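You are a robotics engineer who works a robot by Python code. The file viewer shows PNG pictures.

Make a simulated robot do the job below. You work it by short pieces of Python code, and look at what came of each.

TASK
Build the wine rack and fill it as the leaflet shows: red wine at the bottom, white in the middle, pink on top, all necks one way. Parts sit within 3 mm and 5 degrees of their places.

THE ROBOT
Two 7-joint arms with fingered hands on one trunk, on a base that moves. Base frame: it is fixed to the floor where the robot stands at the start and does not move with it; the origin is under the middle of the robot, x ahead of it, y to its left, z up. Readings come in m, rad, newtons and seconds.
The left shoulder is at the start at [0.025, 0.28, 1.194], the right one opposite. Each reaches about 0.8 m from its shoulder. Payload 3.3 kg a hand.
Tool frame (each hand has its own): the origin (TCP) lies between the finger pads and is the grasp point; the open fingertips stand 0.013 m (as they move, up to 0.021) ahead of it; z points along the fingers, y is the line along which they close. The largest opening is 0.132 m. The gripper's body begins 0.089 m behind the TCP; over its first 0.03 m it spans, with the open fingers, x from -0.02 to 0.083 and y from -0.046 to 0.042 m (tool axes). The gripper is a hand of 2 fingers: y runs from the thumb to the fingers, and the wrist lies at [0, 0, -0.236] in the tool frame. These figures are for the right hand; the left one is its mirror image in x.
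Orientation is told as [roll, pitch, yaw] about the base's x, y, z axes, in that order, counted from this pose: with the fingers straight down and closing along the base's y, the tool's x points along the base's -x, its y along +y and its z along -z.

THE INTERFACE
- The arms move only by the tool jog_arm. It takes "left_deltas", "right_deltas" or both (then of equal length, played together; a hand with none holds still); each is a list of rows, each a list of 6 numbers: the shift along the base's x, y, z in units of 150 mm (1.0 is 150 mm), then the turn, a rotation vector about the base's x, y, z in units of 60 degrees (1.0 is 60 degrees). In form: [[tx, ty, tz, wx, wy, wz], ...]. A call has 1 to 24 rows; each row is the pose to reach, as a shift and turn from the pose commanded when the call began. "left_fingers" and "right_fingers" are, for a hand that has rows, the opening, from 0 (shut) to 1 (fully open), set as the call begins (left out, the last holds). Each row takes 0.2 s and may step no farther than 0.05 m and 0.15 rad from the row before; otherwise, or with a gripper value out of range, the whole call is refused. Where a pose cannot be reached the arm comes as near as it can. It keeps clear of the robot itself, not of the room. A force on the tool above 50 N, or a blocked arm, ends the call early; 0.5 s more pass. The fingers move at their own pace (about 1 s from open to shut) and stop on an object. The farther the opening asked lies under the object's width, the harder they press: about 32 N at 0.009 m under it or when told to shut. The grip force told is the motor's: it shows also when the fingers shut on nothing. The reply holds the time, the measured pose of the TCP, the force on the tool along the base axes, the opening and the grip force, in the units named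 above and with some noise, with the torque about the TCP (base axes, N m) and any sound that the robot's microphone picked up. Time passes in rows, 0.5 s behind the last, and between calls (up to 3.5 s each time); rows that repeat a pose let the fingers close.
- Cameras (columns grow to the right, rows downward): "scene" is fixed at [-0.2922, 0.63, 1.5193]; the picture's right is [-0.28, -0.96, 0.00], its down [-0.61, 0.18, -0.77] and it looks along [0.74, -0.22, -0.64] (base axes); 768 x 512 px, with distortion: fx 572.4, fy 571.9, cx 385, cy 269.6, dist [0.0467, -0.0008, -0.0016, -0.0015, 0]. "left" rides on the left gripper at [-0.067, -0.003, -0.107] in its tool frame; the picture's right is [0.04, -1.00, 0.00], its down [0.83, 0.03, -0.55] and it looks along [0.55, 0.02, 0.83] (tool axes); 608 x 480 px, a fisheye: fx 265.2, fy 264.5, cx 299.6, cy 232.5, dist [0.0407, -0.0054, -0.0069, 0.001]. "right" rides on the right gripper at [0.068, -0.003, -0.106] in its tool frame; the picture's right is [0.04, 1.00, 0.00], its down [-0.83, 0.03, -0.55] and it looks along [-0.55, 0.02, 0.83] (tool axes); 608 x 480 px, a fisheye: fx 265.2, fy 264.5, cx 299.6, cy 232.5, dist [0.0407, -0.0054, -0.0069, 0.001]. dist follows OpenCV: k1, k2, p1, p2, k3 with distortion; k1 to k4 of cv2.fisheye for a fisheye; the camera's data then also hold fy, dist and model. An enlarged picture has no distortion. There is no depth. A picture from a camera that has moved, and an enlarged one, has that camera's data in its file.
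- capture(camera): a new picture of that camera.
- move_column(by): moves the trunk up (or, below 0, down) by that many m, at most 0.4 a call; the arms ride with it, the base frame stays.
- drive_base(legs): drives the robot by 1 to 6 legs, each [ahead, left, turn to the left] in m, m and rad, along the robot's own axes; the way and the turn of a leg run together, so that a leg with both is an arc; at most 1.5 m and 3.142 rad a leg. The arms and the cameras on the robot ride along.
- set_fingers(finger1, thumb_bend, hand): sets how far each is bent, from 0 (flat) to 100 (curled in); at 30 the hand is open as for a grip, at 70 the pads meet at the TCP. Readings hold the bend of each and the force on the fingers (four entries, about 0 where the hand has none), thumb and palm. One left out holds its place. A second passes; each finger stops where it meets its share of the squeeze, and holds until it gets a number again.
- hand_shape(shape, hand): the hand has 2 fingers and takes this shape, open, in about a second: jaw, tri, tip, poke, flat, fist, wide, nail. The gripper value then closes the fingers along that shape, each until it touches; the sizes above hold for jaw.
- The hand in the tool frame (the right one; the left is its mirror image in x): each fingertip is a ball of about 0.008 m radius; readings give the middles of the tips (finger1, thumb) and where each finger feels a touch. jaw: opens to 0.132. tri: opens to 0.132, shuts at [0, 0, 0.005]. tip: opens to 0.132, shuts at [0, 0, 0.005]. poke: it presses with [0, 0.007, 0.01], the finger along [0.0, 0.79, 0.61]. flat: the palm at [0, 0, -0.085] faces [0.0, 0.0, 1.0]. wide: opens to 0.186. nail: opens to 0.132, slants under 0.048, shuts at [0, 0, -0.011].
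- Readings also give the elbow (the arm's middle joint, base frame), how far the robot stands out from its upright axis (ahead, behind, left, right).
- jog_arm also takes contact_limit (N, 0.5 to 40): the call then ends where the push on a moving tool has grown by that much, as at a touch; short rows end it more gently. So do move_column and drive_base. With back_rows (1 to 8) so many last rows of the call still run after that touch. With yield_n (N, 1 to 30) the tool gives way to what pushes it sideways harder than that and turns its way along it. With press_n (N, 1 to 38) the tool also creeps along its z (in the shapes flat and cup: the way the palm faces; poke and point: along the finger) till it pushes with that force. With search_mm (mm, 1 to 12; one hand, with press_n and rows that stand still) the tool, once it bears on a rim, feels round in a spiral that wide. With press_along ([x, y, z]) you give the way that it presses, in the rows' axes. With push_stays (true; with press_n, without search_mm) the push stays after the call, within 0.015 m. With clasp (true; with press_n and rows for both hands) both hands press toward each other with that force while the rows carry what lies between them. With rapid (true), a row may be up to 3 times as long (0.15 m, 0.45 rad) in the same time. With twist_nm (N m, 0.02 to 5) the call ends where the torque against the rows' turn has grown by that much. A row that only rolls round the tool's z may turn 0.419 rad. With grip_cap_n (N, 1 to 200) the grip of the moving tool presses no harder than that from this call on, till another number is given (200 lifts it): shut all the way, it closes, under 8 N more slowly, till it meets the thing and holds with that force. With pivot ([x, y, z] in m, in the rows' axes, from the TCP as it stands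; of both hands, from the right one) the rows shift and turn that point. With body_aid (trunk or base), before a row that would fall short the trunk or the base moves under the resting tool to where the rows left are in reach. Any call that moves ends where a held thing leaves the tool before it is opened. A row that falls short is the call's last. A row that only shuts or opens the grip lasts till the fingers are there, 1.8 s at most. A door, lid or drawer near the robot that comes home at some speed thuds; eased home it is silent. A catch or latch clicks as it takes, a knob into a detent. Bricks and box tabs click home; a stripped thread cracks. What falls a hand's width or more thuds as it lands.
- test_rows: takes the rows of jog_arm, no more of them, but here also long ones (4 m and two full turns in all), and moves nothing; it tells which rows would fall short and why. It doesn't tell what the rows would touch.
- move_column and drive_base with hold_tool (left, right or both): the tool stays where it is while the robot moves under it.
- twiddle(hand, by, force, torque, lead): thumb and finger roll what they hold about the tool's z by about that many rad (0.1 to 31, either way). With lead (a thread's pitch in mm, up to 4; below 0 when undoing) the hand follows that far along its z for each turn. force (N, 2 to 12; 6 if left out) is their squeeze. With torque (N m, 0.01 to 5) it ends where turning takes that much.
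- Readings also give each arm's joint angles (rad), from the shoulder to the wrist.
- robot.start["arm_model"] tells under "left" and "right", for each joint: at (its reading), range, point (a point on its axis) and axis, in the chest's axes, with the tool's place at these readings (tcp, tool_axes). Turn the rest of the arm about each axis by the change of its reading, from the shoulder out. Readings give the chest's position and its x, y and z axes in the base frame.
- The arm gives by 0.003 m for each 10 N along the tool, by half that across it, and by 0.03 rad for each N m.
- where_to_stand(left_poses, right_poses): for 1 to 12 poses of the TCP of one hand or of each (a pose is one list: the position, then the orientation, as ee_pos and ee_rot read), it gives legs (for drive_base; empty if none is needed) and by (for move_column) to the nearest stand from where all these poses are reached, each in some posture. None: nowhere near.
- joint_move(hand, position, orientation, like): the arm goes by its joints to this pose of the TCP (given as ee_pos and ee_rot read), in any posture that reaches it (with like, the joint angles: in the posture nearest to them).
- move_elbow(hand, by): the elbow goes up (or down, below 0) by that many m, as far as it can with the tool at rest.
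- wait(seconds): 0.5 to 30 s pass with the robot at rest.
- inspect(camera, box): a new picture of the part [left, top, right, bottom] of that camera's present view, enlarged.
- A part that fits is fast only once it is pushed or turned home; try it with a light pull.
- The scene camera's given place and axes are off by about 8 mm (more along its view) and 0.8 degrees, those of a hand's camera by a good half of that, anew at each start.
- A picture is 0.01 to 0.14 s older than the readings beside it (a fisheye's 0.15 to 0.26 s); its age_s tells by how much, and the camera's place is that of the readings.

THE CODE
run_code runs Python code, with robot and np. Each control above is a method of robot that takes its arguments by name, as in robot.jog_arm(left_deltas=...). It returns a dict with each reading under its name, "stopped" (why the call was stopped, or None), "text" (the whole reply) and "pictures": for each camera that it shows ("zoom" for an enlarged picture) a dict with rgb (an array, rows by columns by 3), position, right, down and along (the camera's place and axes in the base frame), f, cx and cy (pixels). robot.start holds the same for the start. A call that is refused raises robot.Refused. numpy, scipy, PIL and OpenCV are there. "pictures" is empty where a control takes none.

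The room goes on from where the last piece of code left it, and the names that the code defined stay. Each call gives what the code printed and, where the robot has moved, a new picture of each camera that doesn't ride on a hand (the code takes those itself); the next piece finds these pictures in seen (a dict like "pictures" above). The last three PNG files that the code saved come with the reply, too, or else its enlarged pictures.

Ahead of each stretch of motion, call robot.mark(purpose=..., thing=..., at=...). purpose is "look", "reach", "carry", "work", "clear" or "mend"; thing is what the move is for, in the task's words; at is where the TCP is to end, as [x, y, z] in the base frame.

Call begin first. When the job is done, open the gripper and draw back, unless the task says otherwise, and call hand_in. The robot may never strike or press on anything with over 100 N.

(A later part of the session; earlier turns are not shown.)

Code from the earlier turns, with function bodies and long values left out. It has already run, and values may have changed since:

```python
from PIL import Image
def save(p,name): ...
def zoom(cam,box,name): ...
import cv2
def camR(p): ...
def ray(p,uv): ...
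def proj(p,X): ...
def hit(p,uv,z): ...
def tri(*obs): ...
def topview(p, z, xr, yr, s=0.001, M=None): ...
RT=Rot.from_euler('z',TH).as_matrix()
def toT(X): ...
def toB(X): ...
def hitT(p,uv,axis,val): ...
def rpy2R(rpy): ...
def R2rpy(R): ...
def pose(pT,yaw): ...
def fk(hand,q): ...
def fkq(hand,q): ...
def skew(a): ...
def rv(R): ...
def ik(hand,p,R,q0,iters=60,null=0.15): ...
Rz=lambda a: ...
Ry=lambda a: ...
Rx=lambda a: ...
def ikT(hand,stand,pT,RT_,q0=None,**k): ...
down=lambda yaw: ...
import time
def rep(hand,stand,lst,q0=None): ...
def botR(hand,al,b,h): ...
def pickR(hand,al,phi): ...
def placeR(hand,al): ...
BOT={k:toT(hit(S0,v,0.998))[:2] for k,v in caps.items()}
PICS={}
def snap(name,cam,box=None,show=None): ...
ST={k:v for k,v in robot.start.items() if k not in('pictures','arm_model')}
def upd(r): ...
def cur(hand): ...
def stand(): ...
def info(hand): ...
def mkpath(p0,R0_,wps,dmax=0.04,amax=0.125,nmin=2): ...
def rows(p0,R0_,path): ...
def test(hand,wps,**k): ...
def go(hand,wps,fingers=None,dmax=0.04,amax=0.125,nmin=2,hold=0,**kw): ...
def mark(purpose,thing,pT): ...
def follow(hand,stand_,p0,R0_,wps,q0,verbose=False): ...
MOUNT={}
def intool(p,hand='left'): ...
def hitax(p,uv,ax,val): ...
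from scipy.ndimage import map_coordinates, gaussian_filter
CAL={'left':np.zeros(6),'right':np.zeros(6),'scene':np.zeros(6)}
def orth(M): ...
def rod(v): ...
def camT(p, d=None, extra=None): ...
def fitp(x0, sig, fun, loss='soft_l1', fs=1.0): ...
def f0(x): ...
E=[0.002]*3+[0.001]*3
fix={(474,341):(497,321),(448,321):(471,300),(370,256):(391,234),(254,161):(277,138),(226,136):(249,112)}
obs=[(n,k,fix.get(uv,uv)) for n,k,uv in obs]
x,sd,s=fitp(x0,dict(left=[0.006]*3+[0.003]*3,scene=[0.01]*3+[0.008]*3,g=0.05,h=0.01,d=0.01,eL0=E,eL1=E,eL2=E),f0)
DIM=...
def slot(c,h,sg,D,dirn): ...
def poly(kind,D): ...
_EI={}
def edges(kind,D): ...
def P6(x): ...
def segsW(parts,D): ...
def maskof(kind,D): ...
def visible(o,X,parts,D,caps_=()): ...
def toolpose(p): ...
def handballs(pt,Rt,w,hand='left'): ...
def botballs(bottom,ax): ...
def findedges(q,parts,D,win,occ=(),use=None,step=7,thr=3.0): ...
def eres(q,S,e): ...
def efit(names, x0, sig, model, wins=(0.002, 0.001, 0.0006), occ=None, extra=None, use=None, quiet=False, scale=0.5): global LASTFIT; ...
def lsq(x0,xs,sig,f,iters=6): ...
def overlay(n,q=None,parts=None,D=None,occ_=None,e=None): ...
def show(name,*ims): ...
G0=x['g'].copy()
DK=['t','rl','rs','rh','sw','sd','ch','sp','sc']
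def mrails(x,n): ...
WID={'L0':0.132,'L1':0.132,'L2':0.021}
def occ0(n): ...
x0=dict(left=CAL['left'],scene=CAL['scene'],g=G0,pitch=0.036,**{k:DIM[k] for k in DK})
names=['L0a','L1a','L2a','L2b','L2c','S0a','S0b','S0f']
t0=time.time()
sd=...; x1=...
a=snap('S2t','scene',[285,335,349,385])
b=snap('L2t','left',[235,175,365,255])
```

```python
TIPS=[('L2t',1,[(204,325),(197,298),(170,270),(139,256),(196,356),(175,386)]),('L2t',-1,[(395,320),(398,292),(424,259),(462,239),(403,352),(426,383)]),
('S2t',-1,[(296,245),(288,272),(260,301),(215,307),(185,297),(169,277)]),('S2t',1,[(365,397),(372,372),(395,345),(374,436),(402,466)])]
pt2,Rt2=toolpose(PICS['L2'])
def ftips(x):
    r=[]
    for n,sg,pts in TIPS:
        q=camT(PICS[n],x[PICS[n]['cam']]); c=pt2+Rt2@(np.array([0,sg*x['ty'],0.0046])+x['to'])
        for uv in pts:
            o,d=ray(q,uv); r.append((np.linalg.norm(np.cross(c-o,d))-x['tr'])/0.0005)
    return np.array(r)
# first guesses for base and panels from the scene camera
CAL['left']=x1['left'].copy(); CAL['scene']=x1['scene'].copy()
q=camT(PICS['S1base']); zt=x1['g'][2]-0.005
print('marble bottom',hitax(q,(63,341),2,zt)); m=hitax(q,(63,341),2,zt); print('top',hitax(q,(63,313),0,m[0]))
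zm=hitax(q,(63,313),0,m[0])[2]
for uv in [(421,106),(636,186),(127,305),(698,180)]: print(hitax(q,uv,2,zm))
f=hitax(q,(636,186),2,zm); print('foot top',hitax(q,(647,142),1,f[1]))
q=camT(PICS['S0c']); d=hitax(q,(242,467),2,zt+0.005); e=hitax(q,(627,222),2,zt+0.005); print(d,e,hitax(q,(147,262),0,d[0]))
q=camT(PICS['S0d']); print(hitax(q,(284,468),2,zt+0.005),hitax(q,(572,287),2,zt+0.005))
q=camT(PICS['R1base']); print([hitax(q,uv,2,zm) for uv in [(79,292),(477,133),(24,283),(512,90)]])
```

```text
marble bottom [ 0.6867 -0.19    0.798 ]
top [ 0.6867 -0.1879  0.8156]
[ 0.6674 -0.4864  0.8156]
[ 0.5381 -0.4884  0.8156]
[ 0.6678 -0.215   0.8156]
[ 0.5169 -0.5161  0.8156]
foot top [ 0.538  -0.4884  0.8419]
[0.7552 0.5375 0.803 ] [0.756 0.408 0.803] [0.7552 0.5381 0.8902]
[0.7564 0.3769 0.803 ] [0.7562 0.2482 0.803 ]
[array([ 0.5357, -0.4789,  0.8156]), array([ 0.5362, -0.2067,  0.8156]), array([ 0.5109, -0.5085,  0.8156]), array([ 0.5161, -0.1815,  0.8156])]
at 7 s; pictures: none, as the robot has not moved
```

```python
DK2=DK+['pl','ps','ph','fh']
def feet(b,D):
    R=rod([0,0,b[3]]); return [('foot',R@Rz(90),b[:3]+R@[0,s*D['rs'],0]) for s in(1,-1)]
def mall(x,n):
    D=dict(DIM); D.update({k:x[k] for k in DK2 if k in x}); R=rod([0,0,x['g'][3]])
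    if n in BASEP: return feet(x['b'],D),D
    if n in PANP: return [('panel',R,np.r_[x['pn'][2*j:2*j+2],x['g'][2]]+R@[i*x['pitch'],0,0]) for j in (0,1) for i in range(3)],D
    return [('rail',R,x['g'][:3]+R@[i*x['pitch'],0,0]) for i in range(6)],D
snap('L2p','left',[480,150,590,300],'a.png')
BASEP=['S1r','S1l','R1r','R1l','R0a']; PANP=['S0c','S0d','L2p']
def occ0(n):
    k=n[:2]
    if k in WID: return handballs(*toolpose(PICS[n]),WID[k])
    if k in('R0','R1'): return handballs(*toolpose(PICS[n]),0.132)
    if n=='S1l': return sum([botballs([*BOT[b]+[0.003,0.001],0.798],[0,0,1]) for b in('white2','pink3')],[])
    return []
MOUNT['right']=(np.array([0.068,-0.003,-0.106]),orth(MOUNT['right'][1]))
# right camera: coarse alignment from picked corners
pr=[((79,292),(0.538,-0.4884+0.0)),((477,133),(0.538,-0.2266)),((463,138),(0.538,-0.2356)),((68,295),(0.538,-0.4974))]
def fr(x):
    q=camT(PICS['R1base'],x['right']); return np.concatenate([(proj(q,[a,b,0.8156])[0]-uv)/2 for uv,(a,b) in [((79,292),(0.538,-0.4884)),((68,295),(0.538,-0.4974)),((477,133),(0.538,-0.215)),((463,138),(0.538,-0.224))]]+[(proj(q,[0.668,-0.215,0.8415])[0]-(540,306))/2,(proj(q,[0.668,-0.488,0.8415])[0]-(161,436))/2])
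xr,_=lsq(dict(right=np.zeros(6)),dict(right=np.zeros(6)),dict(right=[0.008]*3+[0.004]*3),fr); print(xr,fr(xr))
x0=dict(left=np.zeros(6),scene=np.zeros(6),right=np.zeros(6),g=x1['g'],pitch=0.036,b=np.array([0.603,-0.356,0.8156,0.004]),pn=np.array([0.760,0.4728,0.7608,0.3125]),ty=0.0188,tr=0.0085,to=np.zeros(3),**{k:DIM[k] for k in DK2})
x0['ph']=0.088; x0['fh']=0.026
def efit(names,x0,sig,model,wins=(0.002,0.001,0.0006),occ=None,extra=None,use=None,quiet=False,scale=0.5,xs=None):
    x=dict(x0); x.update(xs or {})
    def cam(x,n): return camT(PICS[n],x.get(PICS[n]['cam']),x.get('e'+(n[:n.index('_')] if '_' in n else n[:2])))
    for w in wins:
        Es={}
        for n in names:
            q=cam(x,n); parts,D=model(x,n); e=findedges(q,parts,D,w,occ(n) if occ else (),use(n) if callable(use) else use); PICS[n]['sm']=q.get('sm')
            if e is not None and len(e['I']): Es[n]=e
        def f(x):
            r=np.concatenate([eres(cam(x,n),segsW(*model(x,n)),e) for n,e in Es.items()])
            fs=max(1.0,w/0.0007); r=np.sign(r)*np.sqrt(fs*fs*np.log1p((r/fs)**2))*scale
            return np.r_[r,extra(x)] if extra else r
        x,sd=lsq(x0,x,sig,f)
    if not quiet: print(' | '.join('%s %d/%d %.2f'%(n,len(e['I']),e['ntot'],np.median(np.abs(eres(cam(x,n),segsW(*model(x,n)),e)))) for n,e in Es.items()))
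    global LASTFIT; LASTFIT=(x,model,cam,Es,occ)
    return x,sd
E=[0.0007]*3+[0.0004]*3
for k in('eL0','eL1','eL2','eR0','eR1'): x0[k]=np.zeros(6)
SIG=dict(left=[0.005]*3+[0.003]*3,right=[0.005]*3+[0.003]*3,scene=[0.008]*3+[0.008]*3,g=0.01,b=0.01,pn=0.01,pitch=0.001,ty=0.0005,tr=0.001,to=0.0005,eL0=E,eL1=E,eL2=E,eR0=E,eR1=E,**{k:0.002 for k in DK2 if k!='t'})
NAMES=names+BASEP+PANP
x2,sd=efit(NAMES,x0,SIG,mall,wins=(0.003,0.002,0.001,0.0006),occ=occ0,extra=ftips,xs=dict(left=x1['left'],scene=x1['scene'],right=xr['right']))
for k in sd: print(k,x2[k],sd[k])
print(ftips(x2).round(1))
show('a.png',overlay('R1r'),overlay('R1l')); show('b.png',overlay('S1r'),overlay('L2p'))
```

```text
{'right': array([-0.0021, -0.0081, -0.0013, -0.0024,  0.0035,  0.001 ])} [-0.0795  0.2297 -0.3379  1.0251  0.3427  0.2386 -0.0788  0.6969  0.2182 -0.93   -0.3467 -1.0952]
L0a 848/898 0.34 | L1a 1278/1350 0.32 | L2a 432/449 0.23 | L2b 249/249 0.33 | L2c 325/354 0.29 | S0a 366/381 0.59 | S0b 706/714 0.37 | S0f 316/340 0.52 | S1r 151/153 0.34 | S1l 24/24 0.12 | R1r 143/143 0.24 | R1l 6/6 1.99 | R0a 150/150 0.22 | S0c 502/513 0.48 | S0d 562/566 0.55 | L2p 551/560 0.66
left [ 0.001   0.0004  0.0038  0.0002  0.0019 -0.0035] [0.0006 0.0011 0.0016 0.0005 0.0005 0.0008]
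right [ 0.0006 -0.0011  0.0012  0.0001  0.0071  0.0016] [0.0016 0.0023 0.0019 0.0014 0.0013 0.0016]
scene [-0.0009  0.0012  0.0074 -0.0014 -0.0034  0.0165] [0.0004 0.0015 0.0012 0.0011 0.0007 0.0012]
g [0.4794 0.3906 0.808  0.007 ] [0.0005 0.0004 0.0008 0.0018]
b [ 0.6036 -0.3511  0.8197 -0.0017] [0.0012 0.0011 0.001  0.0021]
pn [0.7578 0.4723 0.7589 0.3129] [0.0008 0.0009 0.0006 0.0008]
pitch 0.03587281311402215 [0.]
ty 0.01902066522414984 [0.0003]
tr 0.008294078351471645 [0.0002]
to [ 0.0005 -0.0001  0.0002] [0.0004 0.0004 0.0005]
eL0 [ 0.0001 -0.0001 -0.0002  0.0002  0.0005  0.0001] [0.0006 0.0006 0.0004 0.0003 0.0003 0.0003]
eL1 [-0.0001  0.0004  0.0006 -0.0002 -0.0002  0.0002] [0.0005 0.0005 0.0004 0.0003 0.0003 0.0003]
eL2 [ 0.0003  0.     -0.0003  0.0005  0.0007 -0.0004] [0.0005 0.0005 0.0004 0.0003 0.0003 0.0003]
eR0 [-0.0003 -0.0007 -0.      0.0002 -0.0001  0.0004] [0.0007 0.0006 0.0006 0.0004 0.0004 0.0004]
eR1 [ 0.0003  0.0007  0.     -0.0001  0.0001 -0.0003] [0.0006 0.0006 0.0006 0.0004 0.0004 0.0004]
rl 0.15454642149444858 [0.0002]
rs 0.13452798412525566 [0.0002]
rh 0.04939877173524735 [0.0001]
sw 0.00962097227993819 [0.0001]
sd 0.011957688088138685 [0.0001]
ch 0.001987808124395781 [0.002]
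sp 0.07967875648353721 [0.0001]
sc [0.0281 0.0205 0.0074 0.037  0.0295] [0.     0.0002 0.0002 0.0002 0.0001]
pl 0.06476987407502825 [0.0001]
ps 0.037853413550581194 [0.0001]
ph 0.08744798585803686 [0.0001]
fh 0.027635399367509826 [0.0001]
[ 0.6  0.6  0.   0.2 -0.3 -0.3 -0.4 -0.  -0.2  0.9 -0.4  0.6  0.6  0.2 -0.1 -0.7  0.2  0.  -0.6 -0.4  0.  -0.9 -0. ]
at 7 s; pictures: a.png, b.png
```

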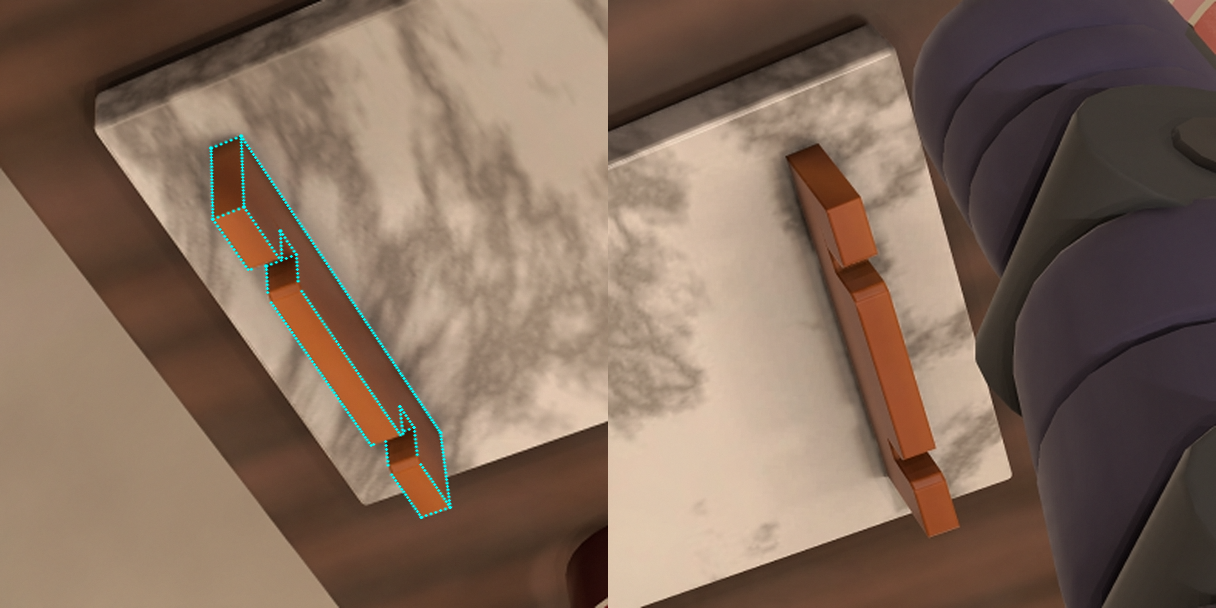

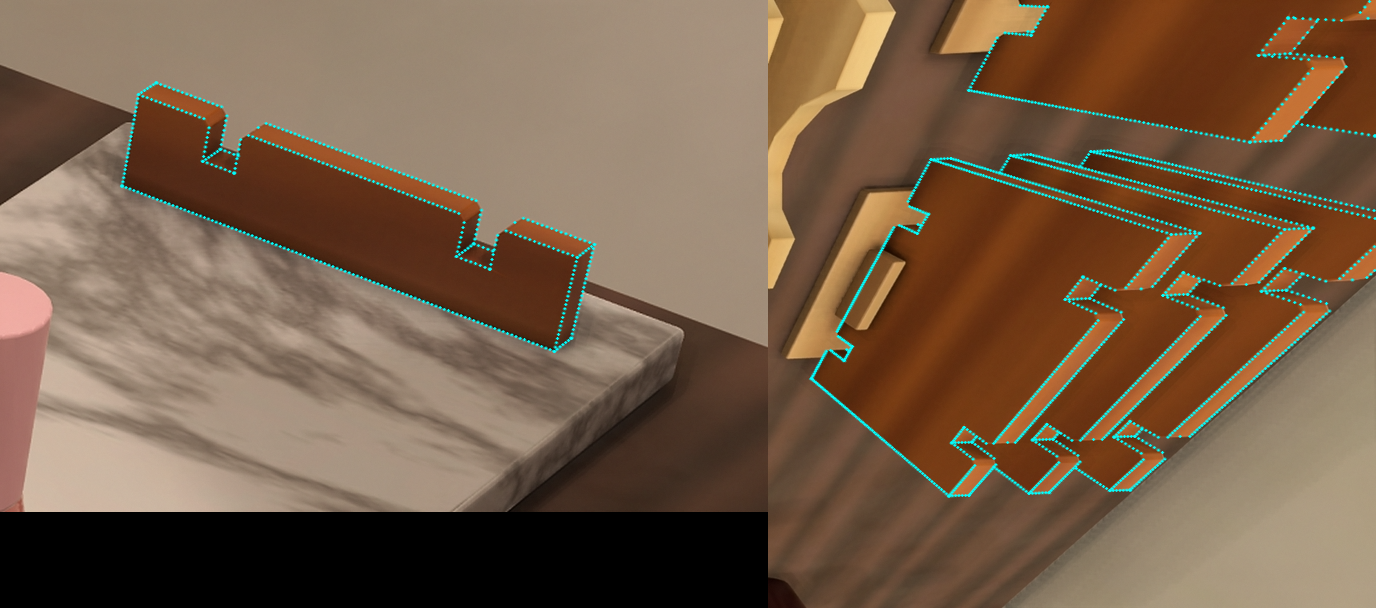

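```python
for k in DK2:
    if k!='t': DIM[k]=x2[k]
for k in CAL: CAL[k]=x2[k].copy()
def handballs(pt,Rt,w,hand='left'):
    y=w/2+0.0085; f=(y-0.019)/0.056; B=[]
    for sg in (1,-1):
        J=np.array([[0,y,0.005],[0,0.030+f*0.036,-0.015-f*0.003],[0,0.044+f*0.011,-0.042-0.006*f],[0,0.033,-0.085]])*[1,sg,1]
        for i,r in enumerate((0.0095,0.011,0.012)):
            for t in np.linspace(0,1,7): B.append((J[i]*(1-t)+J[i+1]*t,r))
        for xx in (-0.005,0.005): B+=[(J[1]+[xx,0,0],0.0105),(J[2]+[xx,0,0],0.012)]
    for yy in np.linspace(-0.03,0.03,7): B.append((np.array([0,yy,-0.105]),0.026))
    return [(pt+Rt@c,r) for c,r in B]
LOG=[]
def reading(hand): return toT(ST[hand+'_ee_pos']), RT.T@rpy2R(ST[hand+'_ee_rot'])
def cur(hand):
    p=dict(robot.capture(camera=hand)['pictures'][hand]); p['cam']=hand; a,A=toolpose(p); b,B=reading(hand)
    if not LOG or LOG[-1][:2]!=(hand,ST['t']): LOG.append((hand,ST['t'],A.T@(b-a),rv(A.T@B)))
    return 0.65*a+0.35*b, A@rod(0.35*rv(A.T@B))
mark('reach','first rail',(0.4794,0.3906,0.836))
go('left',[((0.4794,0.3906,0.862),down(90.4))],fingers=0.135,dmax=0.025)
cur('right'); print(LOG[-2:]); print(robot.capture(camera='right')['pictures']['right']['position'],ST['chest position'],ST['right_ee_pos'])
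snap('L3','left',show='a.png'); snap('L3a','left',[235,10,385,160]); snap('L3b','left',[240,150,370,280],'b.png'); snap('L3c','left',[270,270,390,390])
snap('S3','scene',[265,365,375,465],'c.png')
```

```text
left t 8.7 T [0.4782 0.3921 0.8619] rpy [-0.15 -0.12 90.49] w 0.018 grip 0.1 F [-0.2  0.5 -0.2] M [ 0.    0.04 -0.01] stopped: None
   q [1.478, 1.48, -2.243, 1.59, -0.799, -0.026, -0.929] elbow [0.34 0.46 1.31] stand (np.float64(-0.0011), np.float64(-0.001), np.float64(-30.3), 1.3307)
[('left', 8.7, array([ 0.0009, -0.0008,  0.0006]), array([ 0.0007,  0.0001, -0.0027])), ('right', 8.7, array([-0.0008,  0.0001, -0.0009]), array([ 0.0009, -0.0018,  0.0004]))]
[ 0.3019 -0.1766  1.2803] [0.0044, 0.0018, 1.3307] [0.3702, -0.1738, 1.1749]
at 9 s; pictures: scene, a.png, b.png, c.png
```

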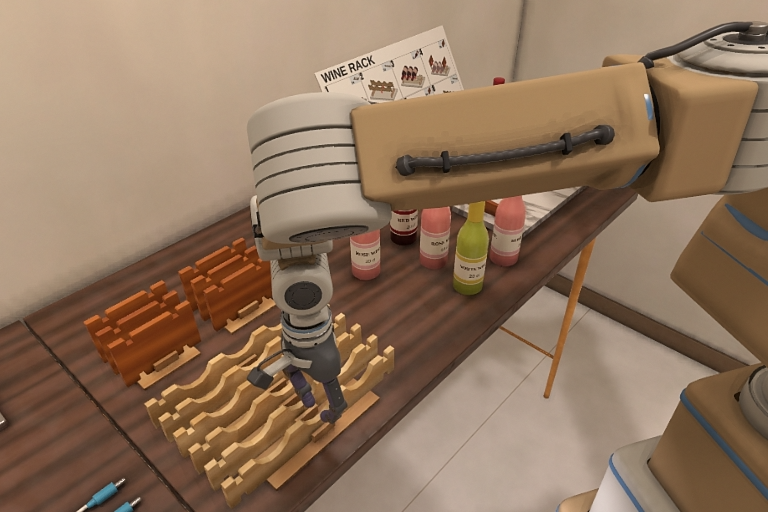

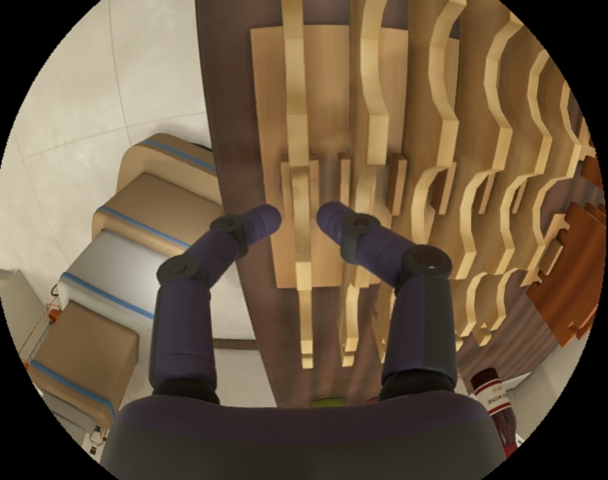

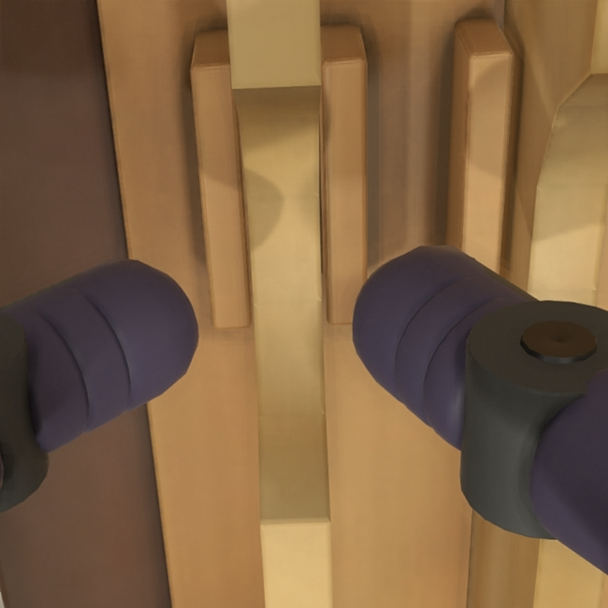

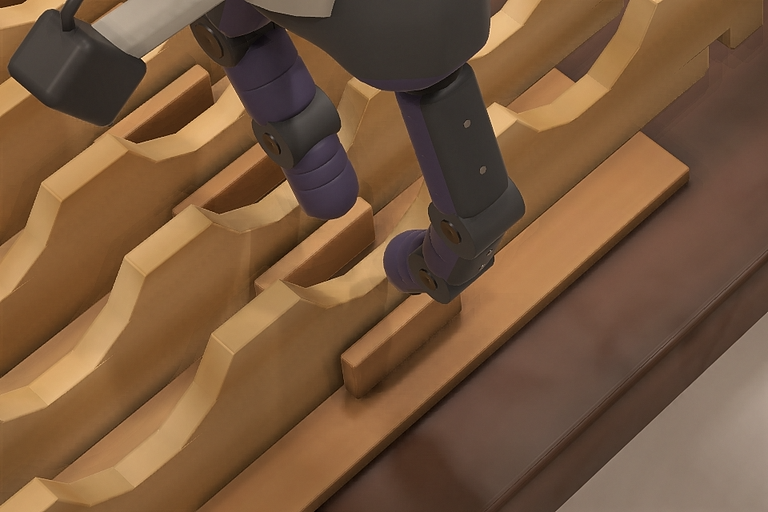

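```python
def cur(hand):
    p=dict(robot.capture(camera=hand)['pictures'][hand]); p['cam']=hand; a,A=toolpose(p); b,B=reading(hand)
    if not LOG or LOG[-1][:2]!=(hand,ST['t']): LOG.append((hand,ST['t'],A.T@(b-a),rv(A.T@B)))
    return a,A
WID['L3']=0.018; x0['eL3']=np.zeros(6); SIG['eL3']=E
NAMES+=['L3a','L3b','L3c']
x3,sd=efit(NAMES,x0,SIG,mall,wins=(0.002,0.001,0.0006),occ=occ0,extra=ftips,xs=x2)
for k in sd: print(k,x3[k],sd[k])
q=camT(PICS['S3'],x3['scene']); b=hitax(q,(358,398),2,x3['g'][2]); print(b,hitax(q,(356,366),0,b[0]))
print(cur('left'))
```

```text
L0a 847/898 0.33 | L1a 1279/1350 0.32 | L2a 432/449 0.25 | L2b 281/285 0.31 | L2c 337/366 0.28 | S0a 366/381 0.60 | S0b 704/712 0.37 | S0f 317/341 0.52 | S1r 152/154 0.34 | S1l 24/24 0.15 | R1r 143/143 0.25 | R1l 50/60 0.21 | R0a 150/150 0.27 | S0c 502/513 0.49 | S0d 562/566 0.57 | L2p 551/560 0.68 | L3a 146/148 0.13 | L3b 95/104 0.30 | L3c 247/247 0.25
left [ 0.0013  0.0001  0.0044  0.0003  0.002  -0.0034] [0.0006 0.0011 0.0015 0.0005 0.0005 0.0007]
right [-0.0004 -0.      0.0017 -0.0006  0.0066  0.003 ] [0.0013 0.002  0.0018 0.0012 0.0012 0.0012]
scene [-0.0009  0.0016  0.0077 -0.0018 -0.0033  0.0163] [0.0004 0.0014 0.0012 0.001  0.0006 0.001 ]
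g [0.4795 0.3907 0.8078 0.0065] [0.0004 0.0004 0.0007 0.0018]
b [ 0.6032 -0.3511  0.8196 -0.0022] [0.0011 0.0011 0.0009 0.002 ]
pn [0.758  0.4723 0.759  0.3129] [0.0007 0.0008 0.0006 0.0008]
pitch 0.03588442936506149 [0.]
ty 0.019097653866457637 [0.0003]
tr 0.008371654791526559 [0.0002]
to [ 0.0005 -0.0001  0.0001] [0.0004 0.0004 0.0005]
eL0 [ 0.0002 -0.     -0.0001  0.0002  0.0005  0.0001] [0.0005 0.0005 0.0004 0.0003 0.0003 0.0003]
eL1 [-0.      0.0005  0.0007 -0.0002 -0.0002  0.0003] [0.0005 0.0005 0.0004 0.0003 0.0003 0.0003]
eL2 [ 0.0003  0.0001 -0.0002  0.0006  0.001  -0.0004] [0.0005 0.0005 0.0004 0.0003 0.0002 0.0002]
eR0 [-0.0004 -0.0008  0.      0.0002 -0.0001  0.0005] [0.0007 0.0006 0.0006 0.0004 0.0003 0.0004]
eR1 [ 0.0004  0.0008 -0.0001 -0.0001  0.0001 -0.0005] [0.0006 0.0006 0.0006 0.0004 0.0004 0.0004]
rl 0.15460397833249104 [0.0002]
rs 0.1345820879281778 [0.0002]
rh 0.049415518325412036 [0.0001]
sw 0.00962468791499382 [0.0001]
sd 0.011968089019269768 [0.0001]
ch 0.0019945513663412666 [0.002]
sp 0.07970979815010802 [0.0001]
sc [0.0281 0.0204 0.0074 0.037  0.0295] [0.     0.0002 0.0002 0.0002 0.0001]
pl 0.06479059364006363 [0.0001]
ps 0.0378705435054495 [0.0001]
ph 0.08747513645434109 [0.0001]
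fh 0.02761911623318238 [0.0001]
eL3 [ 0.0001 -0.0001 -0.0004 -0.     -0.0007  0.0002] [0.0006 0.0006 0.0004 0.0003 0.0002 0.0003]
[0.4686 0.41   0.8078] [0.4686 0.4091 0.822 ]
(array([0.4779, 0.3924, 0.8621]), array([[ 0.0076, -1.    ,  0.0023],
       [-1.    , -0.0076,  0.0021],
       [-0.0021, -0.0023, -1.    ]]))
at 9 s; pictures: none, as the robot has not moved
```

```python
for k in DK2:
    if k!='t': DIM[k]=x3[k]
for k in CAL: CAL[k]=x3[k].copy()
def shift(hand,d,**k):
    p,R=cur(hand); return go(hand,[(p+np.array(d),k.pop('R',None))],**k)
def grip(hand,val,n=2,**k):
    r=upd(robot.jog_arm(**{hand+'_deltas':[[0.]*6]*n,hand+'_fingers':float(val)},**k)); info(hand); print('   fingers',ST[hand+'_finger forces'],ST[hand+'_fingertips']); return r
shift('left',[0.0016,-0.001,0.8362-0.8623],dmax=0.008,contact_limit=5)
print(ST['left_finger forces'])
if not ST['stopped']:
    grip('left',0)
snap('L4','left',show='a.png'); snap('L4b','left',[240,150,370,280],'b.png'); snap('S4','scene',[265,365,375,465],'c.png')
```

```text
left t 10.2 T [0.4791 0.3896 0.8335] rpy [-0.02 -0.1  90.41] w 0.018 grip 0.1 F [-0.3  0.5 -0.8] M [0.02 0.01 0.03] stopped: None
   q [1.37, 1.391, -2.271, 1.506, -0.667, 0.012, -0.895] elbow [0.36 0.44 1.3 ] stand (np.float64(-0.0011), np.float64(-0.001), np.float64(-30.3), 1.3307)
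[0.0, 0.0, 0.0, 0.1, 0.0, 0.1]
left t 11.4 T [0.4782 0.3907 0.8352] rpy [ 0.09 -0.04 90.36] w 0.0046 grip 31.9 F [-1.4 -0.1  2.7] M [ 0.    0.14 -0.04] stopped: None
   q [1.374, 1.395, -2.271, 1.508, -0.672, 0.012, -0.899] elbow [0.36 0.44 1.3 ] stand (np.float64(-0.0011), np.float64(-0.001), np.float64(-30.3), 1.3303)
   >> left_touch: [[0.001, 0.0112, 0.0138], [-0.0007, -0.0111, 0.0129]]
   fingers [30.1, 0.0, 0.0, 0.1, 27.1, 0.1] [[0.0005, 0.0123, 0.0057], [0.0001, -0.0095, 0.006]]
at 11 s; pictures: scene, a.png, b.png, c.png
```

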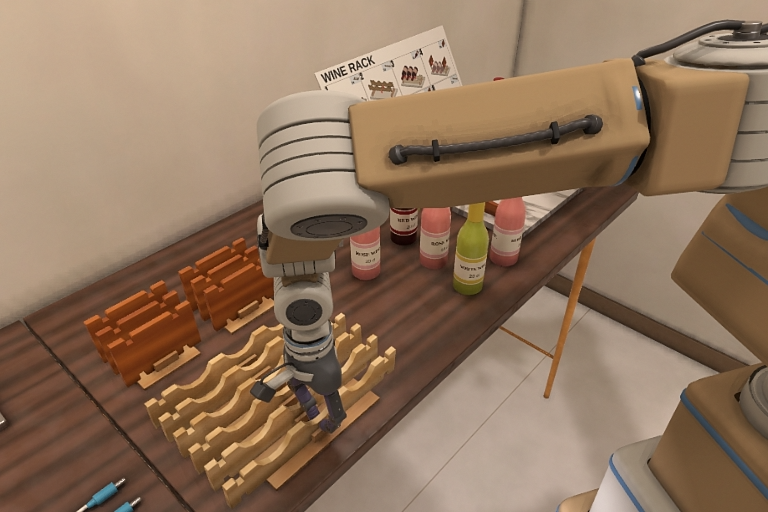

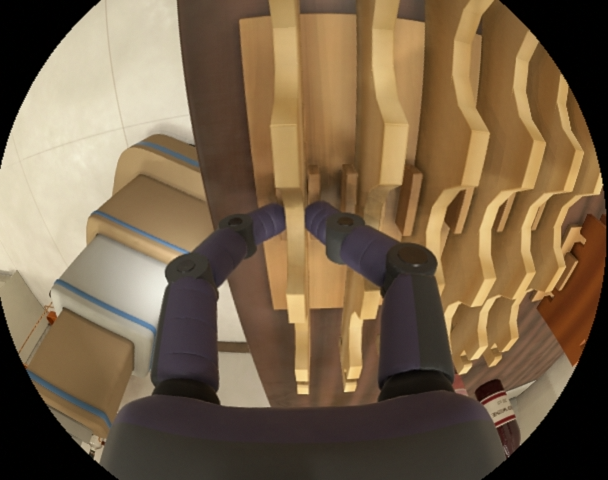

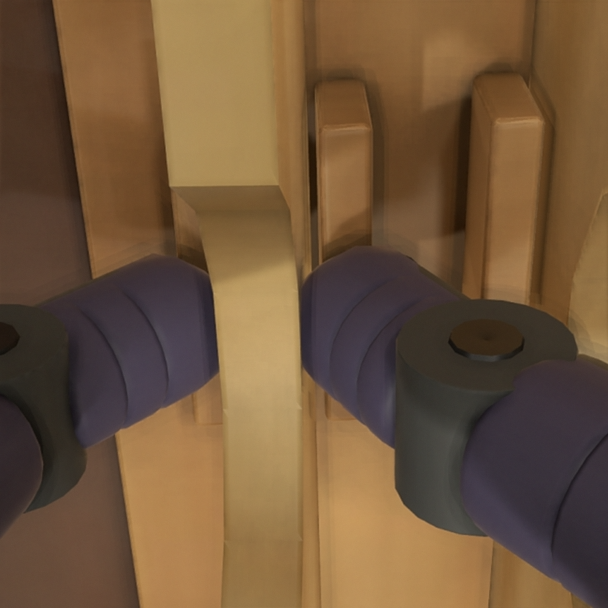

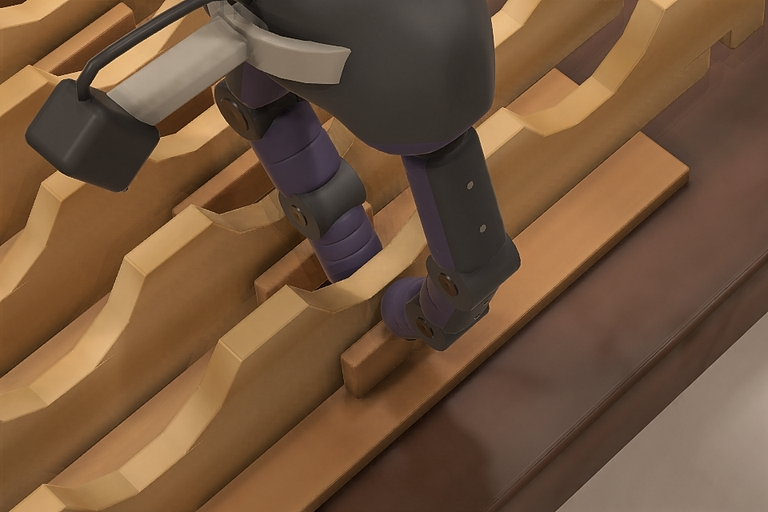

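```python
p,R=cur('left')
wp=[(p+[0,0,0.035],None),(p+[0.0,-0.01,0.12],None),((0.47,0.27,1.04),down(96)),((0.44,0.065,1.08),down(104.7))]
t=test('left',wp)
if 'every row' in t['text']:
    mark('carry','first rail',(0.641,-0.351,0.851))
    go('left',wp,dmax=0.03); print(ST['left_fingertips'],ST.get('left_touch'))
    snap('L5','left',show='a.png')
```

```text
test: every row is in reach
left fingertips at the last pose, as now bent (base frame): [[0.341, 0.271, 1.074], [0.356, 0.286, 1.075]]
left t 17.7 T [0.4424 0.0644 1.0788] rpy [  0.02   0.17 104.79] w 0.0058 grip 32.1 F [-0.5 -0.2 -0.2] M [0.   0.   0.02] stopped: None
   q [-0.894, 2.539, 0.813, 2.084, -1.016, 0.309, 0.578] elbow [0.41 0.25 1.48] stand (np.float64(-0.0011), np.float64(-0.001), np.float64(-30.3), 1.3329)
   >> left_touch: [[0.0009, 0.0071, 0.0034], [0.0008, -0.0017, 0.0023]]
[[0.0002, 0.0112, 0.0047], [-0.0002, -0.0062, 0.0017]] [[0.0009, 0.0071, 0.0034], [0.0008, -0.0017, 0.0023]]
at 18 s; pictures: scene, a.png
```

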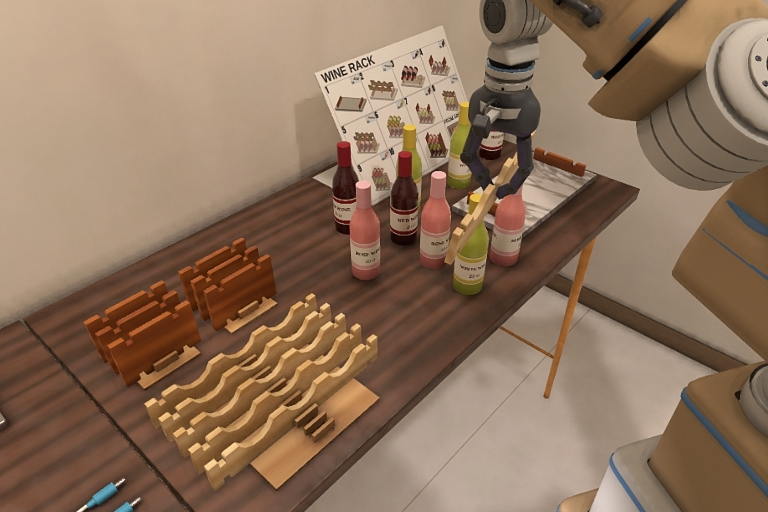

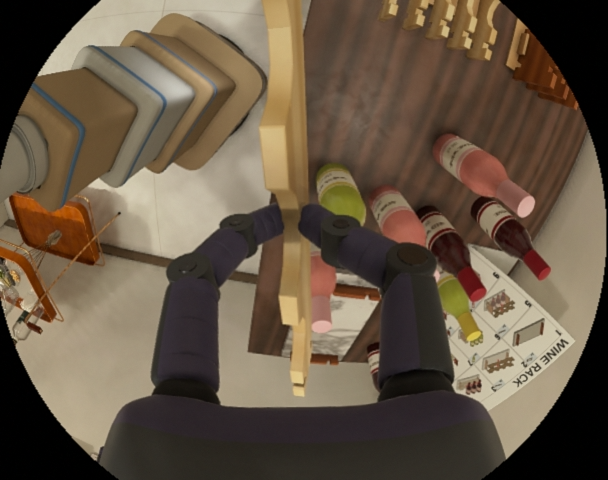

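```python
snap('L5_a','left',[225,20,365,170]); snap('L5_b','left',[235,150,365,280]); snap('L5_c','left',[245,290,355,402]); snap('S5_a','scene',[425,130,555,275])
WID['L5']=0.006
pt,Rt=cur('left')
# part frame in the tool frame for a part held across the pinch: n=-y, s=-x, h=-z
RP=np.array([[0,-1.,0],[-1,0,0],[0,0,-1]])
def held(pt,Rt,h,kind):
    # h: offset of the pinch point on the part (n,s,h), rotation in part axes
    R=Rt@RP@rod(h[3:6]); return (kind,R,pt+Rt@[0,0,0.0046]-R@h[:3])
def m5(x,n): return [held(pt,Rt,x['h'],'rail')],DIM
def occ5(n): return handballs(pt,Rt,0.006)
show('a.png',PICS['S5_a']['rgb'],PICS['L5_b']['rgb'])
for tilt in (-0.1,-0.2):
    xh,sd=efit(['L5_a','L5_b','L5_c'],dict(h=np.array([0.002,0,0.022,0,tilt,0])),dict(h=[0.004]*3+[0.03,0.2,0.03]),m5,wins=(0.003,0.002,0.001,0.0006),occ=occ5); print(xh,sd)
show('b.png',overlay('L5_a'),overlay('L5_c'))
```

```text
L5_a 63/64 0.22 | L5_b 61/68 0.21 | L5_c 92/92 0.27
{'h': array([ 0.002 ,  0.0002,  0.022 , -0.0033, -0.1631,  0.0003])} {'h': array([0.0001, 0.0002, 0.0003, 0.0035, 0.0017, 0.0005])}
L5_a 63/64 0.22 | L5_b 61/68 0.21 | L5_c 92/92 0.27
{'h': array([ 0.002 ,  0.0002,  0.022 , -0.0033, -0.1631,  0.0003])} {'h': array([0.0001, 0.0002, 0.0003, 0.0035, 0.0017, 0.0005])}
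at 18 s; pictures: a.png, b.png
```

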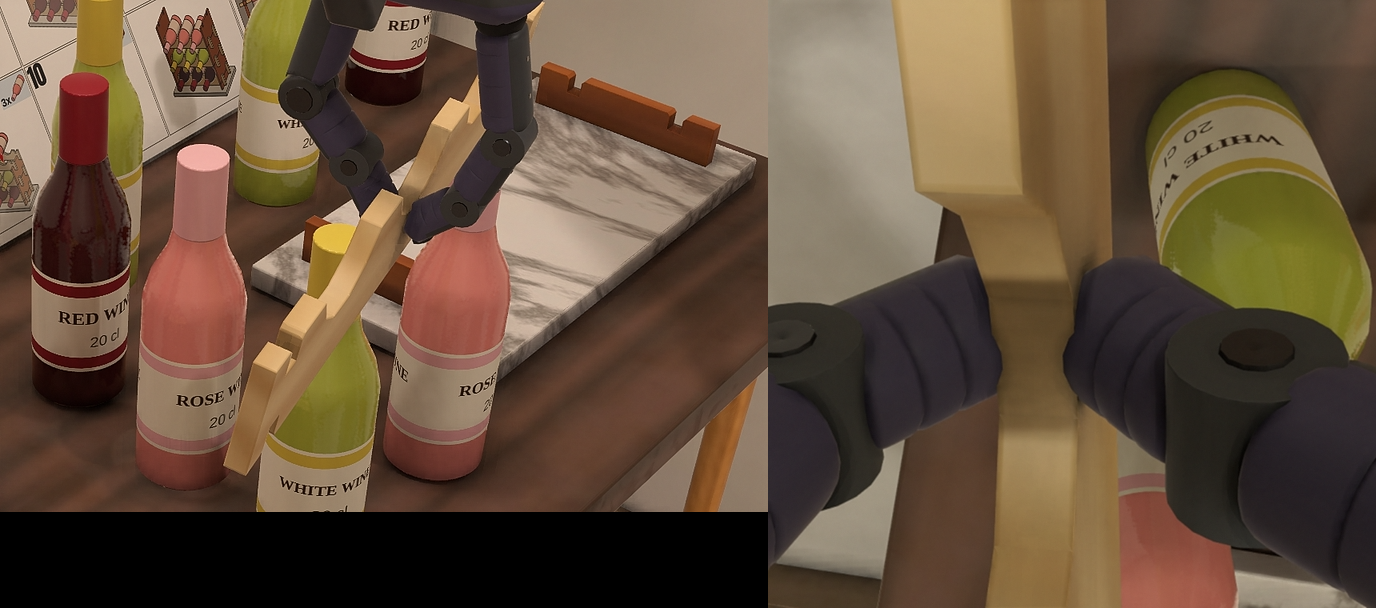

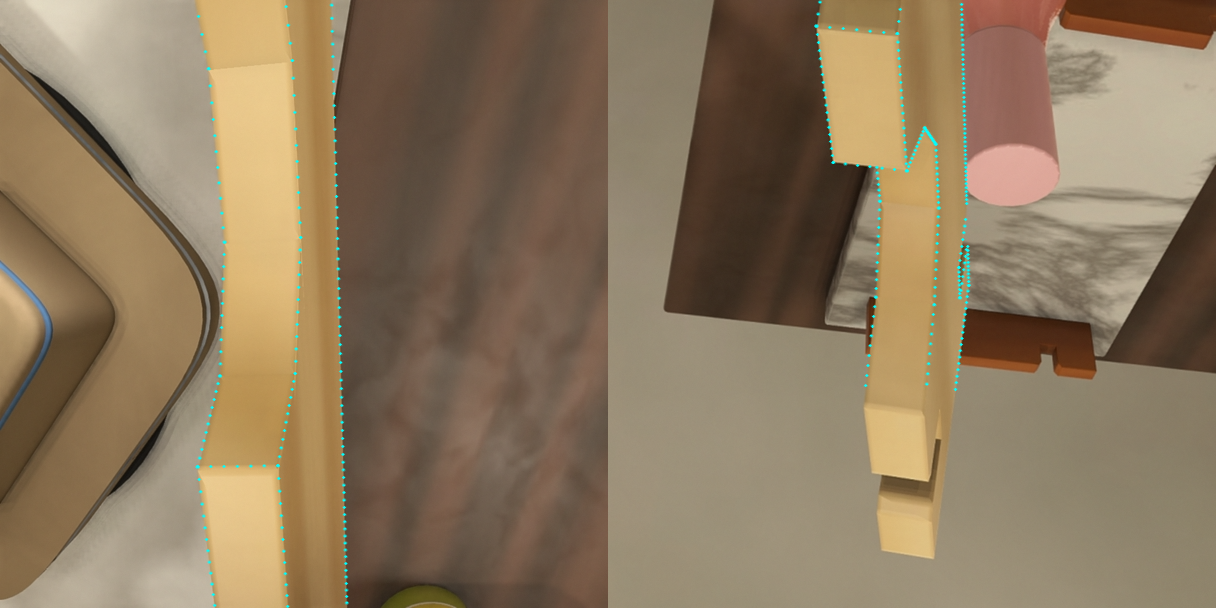

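```python
def handballs(pt,Rt,w,hand='left'):
    y=w/2+0.0085; f=(y-0.019)/0.056; B=[]
    for sg in (1,-1):
        J=np.array([[0,y,0.005],[0,0.030+f*0.036,-0.015-f*0.003],[0,0.044+f*0.011,-0.042-0.006*f],[0,0.033,-0.085]])*[1,sg,1]
        for i,r in enumerate((0.0095,0.011,0.012)):
            for t in np.linspace(0,1,7): B.append((J[i]*(1-t)+J[i+1]*t,r))
        for xx in (-0.005,0.005): B+=[(J[1]+[xx,0,0],0.0105),(J[2]+[xx,0,0],0.012)]
    for yy in np.linspace(-0.03,0.03,9): B.append((np.array([0,yy,-0.106]),0.0215))
    return [(pt+Rt@c,r) for c,r in B]
H=xh['h'].copy()
def tool_for(h,Rp,op):
    Rt=Rp@rod(h[3:6]).T@RP.T; return op+Rp@h[:3]-Rt@[0,0,0.0046],Rt
BASE=x3['b'].copy()
def railseat(tier,side,b=None):
    b=BASE if b is None else b; R=rod([0,0,b[3]]); return R,b[:3]+R@[side*DIM['ps'],0,DIM['fh']-2*DIM['sd']+tier*(DIM['rh']+DIM['ph']-4*DIM['sd'])]
pg,Rg=tool_for(H,*railseat(0,1)); print(pg,np.degrees(R2rpy(Rg)))
q0=np.array(ST['left_joint angles'])
def follow(hand,stand_,p0,R0_,wps,q0,verbose=False):
    q=np.array(q0);worst=9;we=0;low=9;j2=[]
    for p,R in mkpath(p0,R0_,wps):
        q,err,mg,pts=ikT(hand,stand_,p,R,q,iters=16); worst=min(worst,mg); we=max(we,err); low=min(low,pts[3][2]); j2.append(q[1])
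        if verbose: print(p.round(3),round(err,3),round(mg,2),q.round(2),pts[3].round(2))
    return 'err %.3f mg %.2f endmg %.2f q %s elbowlow %.2f j2max %.2f'%(we,worst,mg,q.round(2),low,max(j2))
def moved(p,R,s0,s1):
    A=Rz(s1[2]-s0[2]); return A@(np.array(p)-[s0[0],s0[1],s0[3]])+[s1[0],s1[1],s1[3]],A@R
s0=stand(); p,R=cur('left')
for s1 in [(0.2,-0.3,-45),(0.2,-0.35,-60),(0.22,-0.38,-70),(0.17,-0.45,-60),(0.2,-0.45,-80)]:
    for zc in (1.33,1.25,1.18):
        s=(*s1,zc); p1,R1=moved(p,R,s0,s)
        print(s,p1.round(3),follow('left',s,p1,R1,[(pg+[0,0,0.05],Rg),(pg,None)],q0))
```

```text
[ 0.6439 -0.351   0.8498] [ 9.3441 -0.186  89.8376]
(0.2, -0.3, -45, 1.33) [ 0.646 -0.349  1.076] err 0.174 mg 0.00 endmg 0.00 q [-1.15  2.57  0.44  1.69 -0.41  0.17  0.41] elbowlow 1.40 j2max 2.57
(0.2, -0.3, -45, 1.25) [ 0.646 -0.349  0.996] err 0.061 mg 0.00 endmg 0.00 q [-1.15  2.57  0.56  1.79 -0.62  0.24  0.41] elbowlow 1.33 j2max 2.57
(0.2, -0.3, -45, 1.18) [ 0.646 -0.349  0.926] err 0.000 mg 0.03 endmg 0.03 q [-1.11  2.53  0.73  1.89 -0.86  0.32  0.41] elbowlow 1.27 j2max 2.53
(0.2, -0.35, -60, 1.33) [ 0.618 -0.513  1.076] err 0.098 mg 0.00 endmg 0.00 q [-1.15  2.37  0.08  2.   -0.19 -0.1   0.35] elbowlow 1.37 j2max 2.47
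(0.2, -0.35, -60, 1.25) [ 0.618 -0.513  0.996] err 0.000 mg 0.11 endmg 0.15 q [-1.    2.1   0.23  2.18 -0.65 -0.05  0.33] elbowlow 1.31 j2max 2.46
(0.2, -0.35, -60, 1.18) [ 0.618 -0.513  0.926] err 0.000 mg 0.11 endmg 0.19 q [-0.63  2.04  0.18  2.32 -0.88  0.09  0.4 ] elbowlow 1.27 j2max 2.46
(0.22, -0.38, -70, 1.33) [ 0.603 -0.613  1.076] err 0.034 mg 0.00 endmg 0.37 q [-0.16  1.5  -0.77  2.14 -0.73 -0.36  0.  ] elbowlow 1.29 j2max 2.47
(0.22, -0.38, -70, 1.25) [ 0.603 -0.613  0.996] err 0.065 mg 0.00 endmg 0.12 q [ 0.08  1.77 -0.9   2.4  -0.76 -0.26  0.19] elbowlow 1.29 j2max 2.47
(0.22, -0.38, -70, 1.18) [ 0.603 -0.613  0.926] err 0.081 mg 0.00 endmg 0.00 q [ 0.26  2.   -0.87  2.51 -0.83 -0.07  0.32] elbowlow 1.28 j2max 2.47
(0.17, -0.45, -60, 1.33) [ 0.588 -0.613  1.076] err 0.000 mg 0.10 endmg 0.58 q [-0.12  1.48 -0.64  1.93 -0.89 -0.18 -0.26] elbowlow 1.28 j2max 2.47
(0.17, -0.45, -60, 1.25) [ 0.588 -0.613  0.996] err 0.000 mg 0.06 endmg 0.34 q [ 0.06  1.76 -0.76  2.17 -0.86 -0.06 -0.08] elbowlow 1.29 j2max 2.46
(0.17, -0.45, -60, 1.18) [ 0.588 -0.613  0.926] err 0.000 mg 0.05 endmg 0.20 q [ 0.21  1.97 -0.76  2.31 -0.9   0.11  0.01] elbowlow 1.28 j2max 2.46
(0.2, -0.45, -80, 1.33) [ 0.537 -0.746  1.076] err 0.140 mg 0.00 endmg 0.41 q [ 0.31  1.7  -1.99  2.1   0.09 -0.24 -0.27] elbowlow 1.34 j2max 2.47
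(0.2, -0.45, -80, 1.25) [ 0.537 -0.746  0.996] err 0.149 mg 0.00 endmg 0.18 q [ 0.6   2.08 -2.04  2.33 -0.22 -0.18 -0.33] elbowlow 1.34 j2max 2.47
(0.2, -0.45, -80, 1.18) [ 0.537 -0.746  0.926] err 0.151 mg 0.00 endmg 0.03 q [ 0.71  2.4  -1.84  2.48 -0.55 -0.02 -0.3 ] elbowlow 1.30 j2max 2.57
at 18 s; pictures: none, as the robot has not moved
```

```python
print('leg top',tri((camT(PICS['S0']),(547,397)),(camT(PICS['R1']),(291,154))), hitax(camT(PICS['S0']),(589,245),1,-0.52))
for s1 in [(0.18,-0.32,-52),(0.18,-0.33,-56),(0.19,-0.32,-58)]:
    for zc in (1.24,1.21):
        s=(*s1,zc); p1,R1=moved(p,R,s0,s)
        print(s,p1.round(3),follow('left',s,p1,R1,[(pg+[0,0,0.05],Rg),(pg,None)],q0))
def leg_to(s1,s0=None):
    s0=stand() if s0 is None else s0; th=np.radians(s1[2]-s0[2]); d=Rz(-s0[2])[:2,:2]@np.array([s1[0]-s0[0],s1[1]-s0[1]])
    V=np.eye(2) if abs(th)<1e-6 else np.array([[np.sin(th)/th,-(1-np.cos(th))/th],[(1-np.cos(th))/th,np.sin(th)/th]])
    a=np.linalg.solve(V,d); return [float(a[0]),float(a[1]),float(th)]
def arc(s1,s0=None,n=20):
    s0=stand() if s0 is None else s0; a,l,th=leg_to(s1,s0); out=[]
    for t in np.linspace(0,1,n):
        w=th*t; V=np.eye(2)*t if abs(th)<1e-6 else np.array([[np.sin(w),-(1-np.cos(w))],[1-np.cos(w),np.sin(w)]])/th
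        d=Rz(s0[2])[:2,:2]@V@[a,l]; out.append((s0[0]+d[0],s0[1]+d[1],s0[2]+np.degrees(w)))
    return out
LEGS=[(0.483,-0.524),(0.476,0.567),(0.476,0.62)]
def clear(s1,s0=None):
    m=9;c=9
    for u,v,h in arc(s1,s0):
        for L in LEGS:
            d=np.abs(Rz(-h)[:2,:2]@(np.array(L)-[u,v]))-[0.28-0.07,0.25-0.07]; m=min(m,np.linalg.norm(np.maximum(d,0))-0.07-0.012)
        c=min(c,0.411-u-0.095*(abs(np.cos(np.radians(h)))+abs(np.sin(np.radians(h)))))
    return 'leg clearance %.3f, column to table edge %.3f'%(m,c)
print(clear((0.18,-0.33,-56)))
```

```text
leg top (array([ 0.4925, -0.5268, -0.    ]), [0.0001, 0.0001]) [ 0.4917 -0.52    0.6233]
(0.18, -0.32, -52, 1.24) [ 0.616 -0.423  0.986] err 0.000 mg 0.00 endmg 0.00 q [-1.15  2.37  0.48  1.93 -0.67  0.17  0.35] elbowlow 1.30 j2max 2.47
(0.18, -0.32, -52, 1.21) [ 0.616 -0.423  0.956] err 0.000 mg 0.10 endmg 0.10 q [-1.05  2.34  0.5   1.99 -0.75  0.21  0.36] elbowlow 1.29 j2max 2.45
(0.18, -0.33, -56, 1.24) [ 0.608 -0.463  0.986] err 0.000 mg 0.08 endmg 0.08 q [-1.07  2.24  0.37  2.03 -0.67  0.1   0.33] elbowlow 1.30 j2max 2.45
(0.18, -0.33, -56, 1.21) [ 0.608 -0.463  0.956] err 0.000 mg 0.12 endmg 0.20 q [-0.95  2.21  0.38  2.09 -0.76  0.15  0.35] elbowlow 1.29 j2max 2.44
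(0.19, -0.32, -58, 1.24) [ 0.613 -0.468  0.986] err 0.000 mg 0.10 endmg 0.10 q [-1.06  2.23  0.35  2.08 -0.66  0.06  0.38] elbowlow 1.30 j2max 2.46
(0.19, -0.32, -58, 1.21) [ 0.613 -0.468  0.956] err 0.000 mg 0.12 endmg 0.21 q [-0.94  2.19  0.37  2.14 -0.76  0.11  0.4 ] elbowlow 1.29 j2max 2.44
leg clearance 0.038, column to table edge 0.099
at 18 s; pictures: none, as the robot has not moved
```

```python
LEGS[0]=(0.492,-0.526)
def drive(s1,**k):
    print(clear(s1)); r=upd(robot.drive_base(legs=[leg_to(s1)],**k)); print('drove to',stand(),'t',ST['t'],r['stopped']); return r
mark('carry','first rail',pg)
drive((0.18,-0.315,-57)); info('left')
snap('L6','left',show='a.png'); snap('R6','right',show='b.png')
```

```text
leg clearance 0.055, column to table edge 0.100
drove to (np.float64(0.1783), np.float64(-0.3176), np.float64(-57.4), 1.3341) t 21.1 None
left t 21.1 T [ 0.601  -0.4589  1.0797] rpy [ 0.03  0.2  77.49] w 0.0058 grip 32.2 F [-0.8  0.1 -1.2] M [0.01 0.02 0.01] stopped: None
   q [-0.894, 2.539, 0.813, 2.087, -1.016, 0.307, 0.579] elbow [ 0.66 -0.28  1.48] stand (np.float64(0.1783), np.float64(-0.3176), np.float64(-57.4), 1.3341)
   >> left_touch: [[-0.0007, 0.007, 0.0038], [0.0004, -0.0017, 0.0027]]
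at 21 s; pictures: scene, a.png, b.png
```

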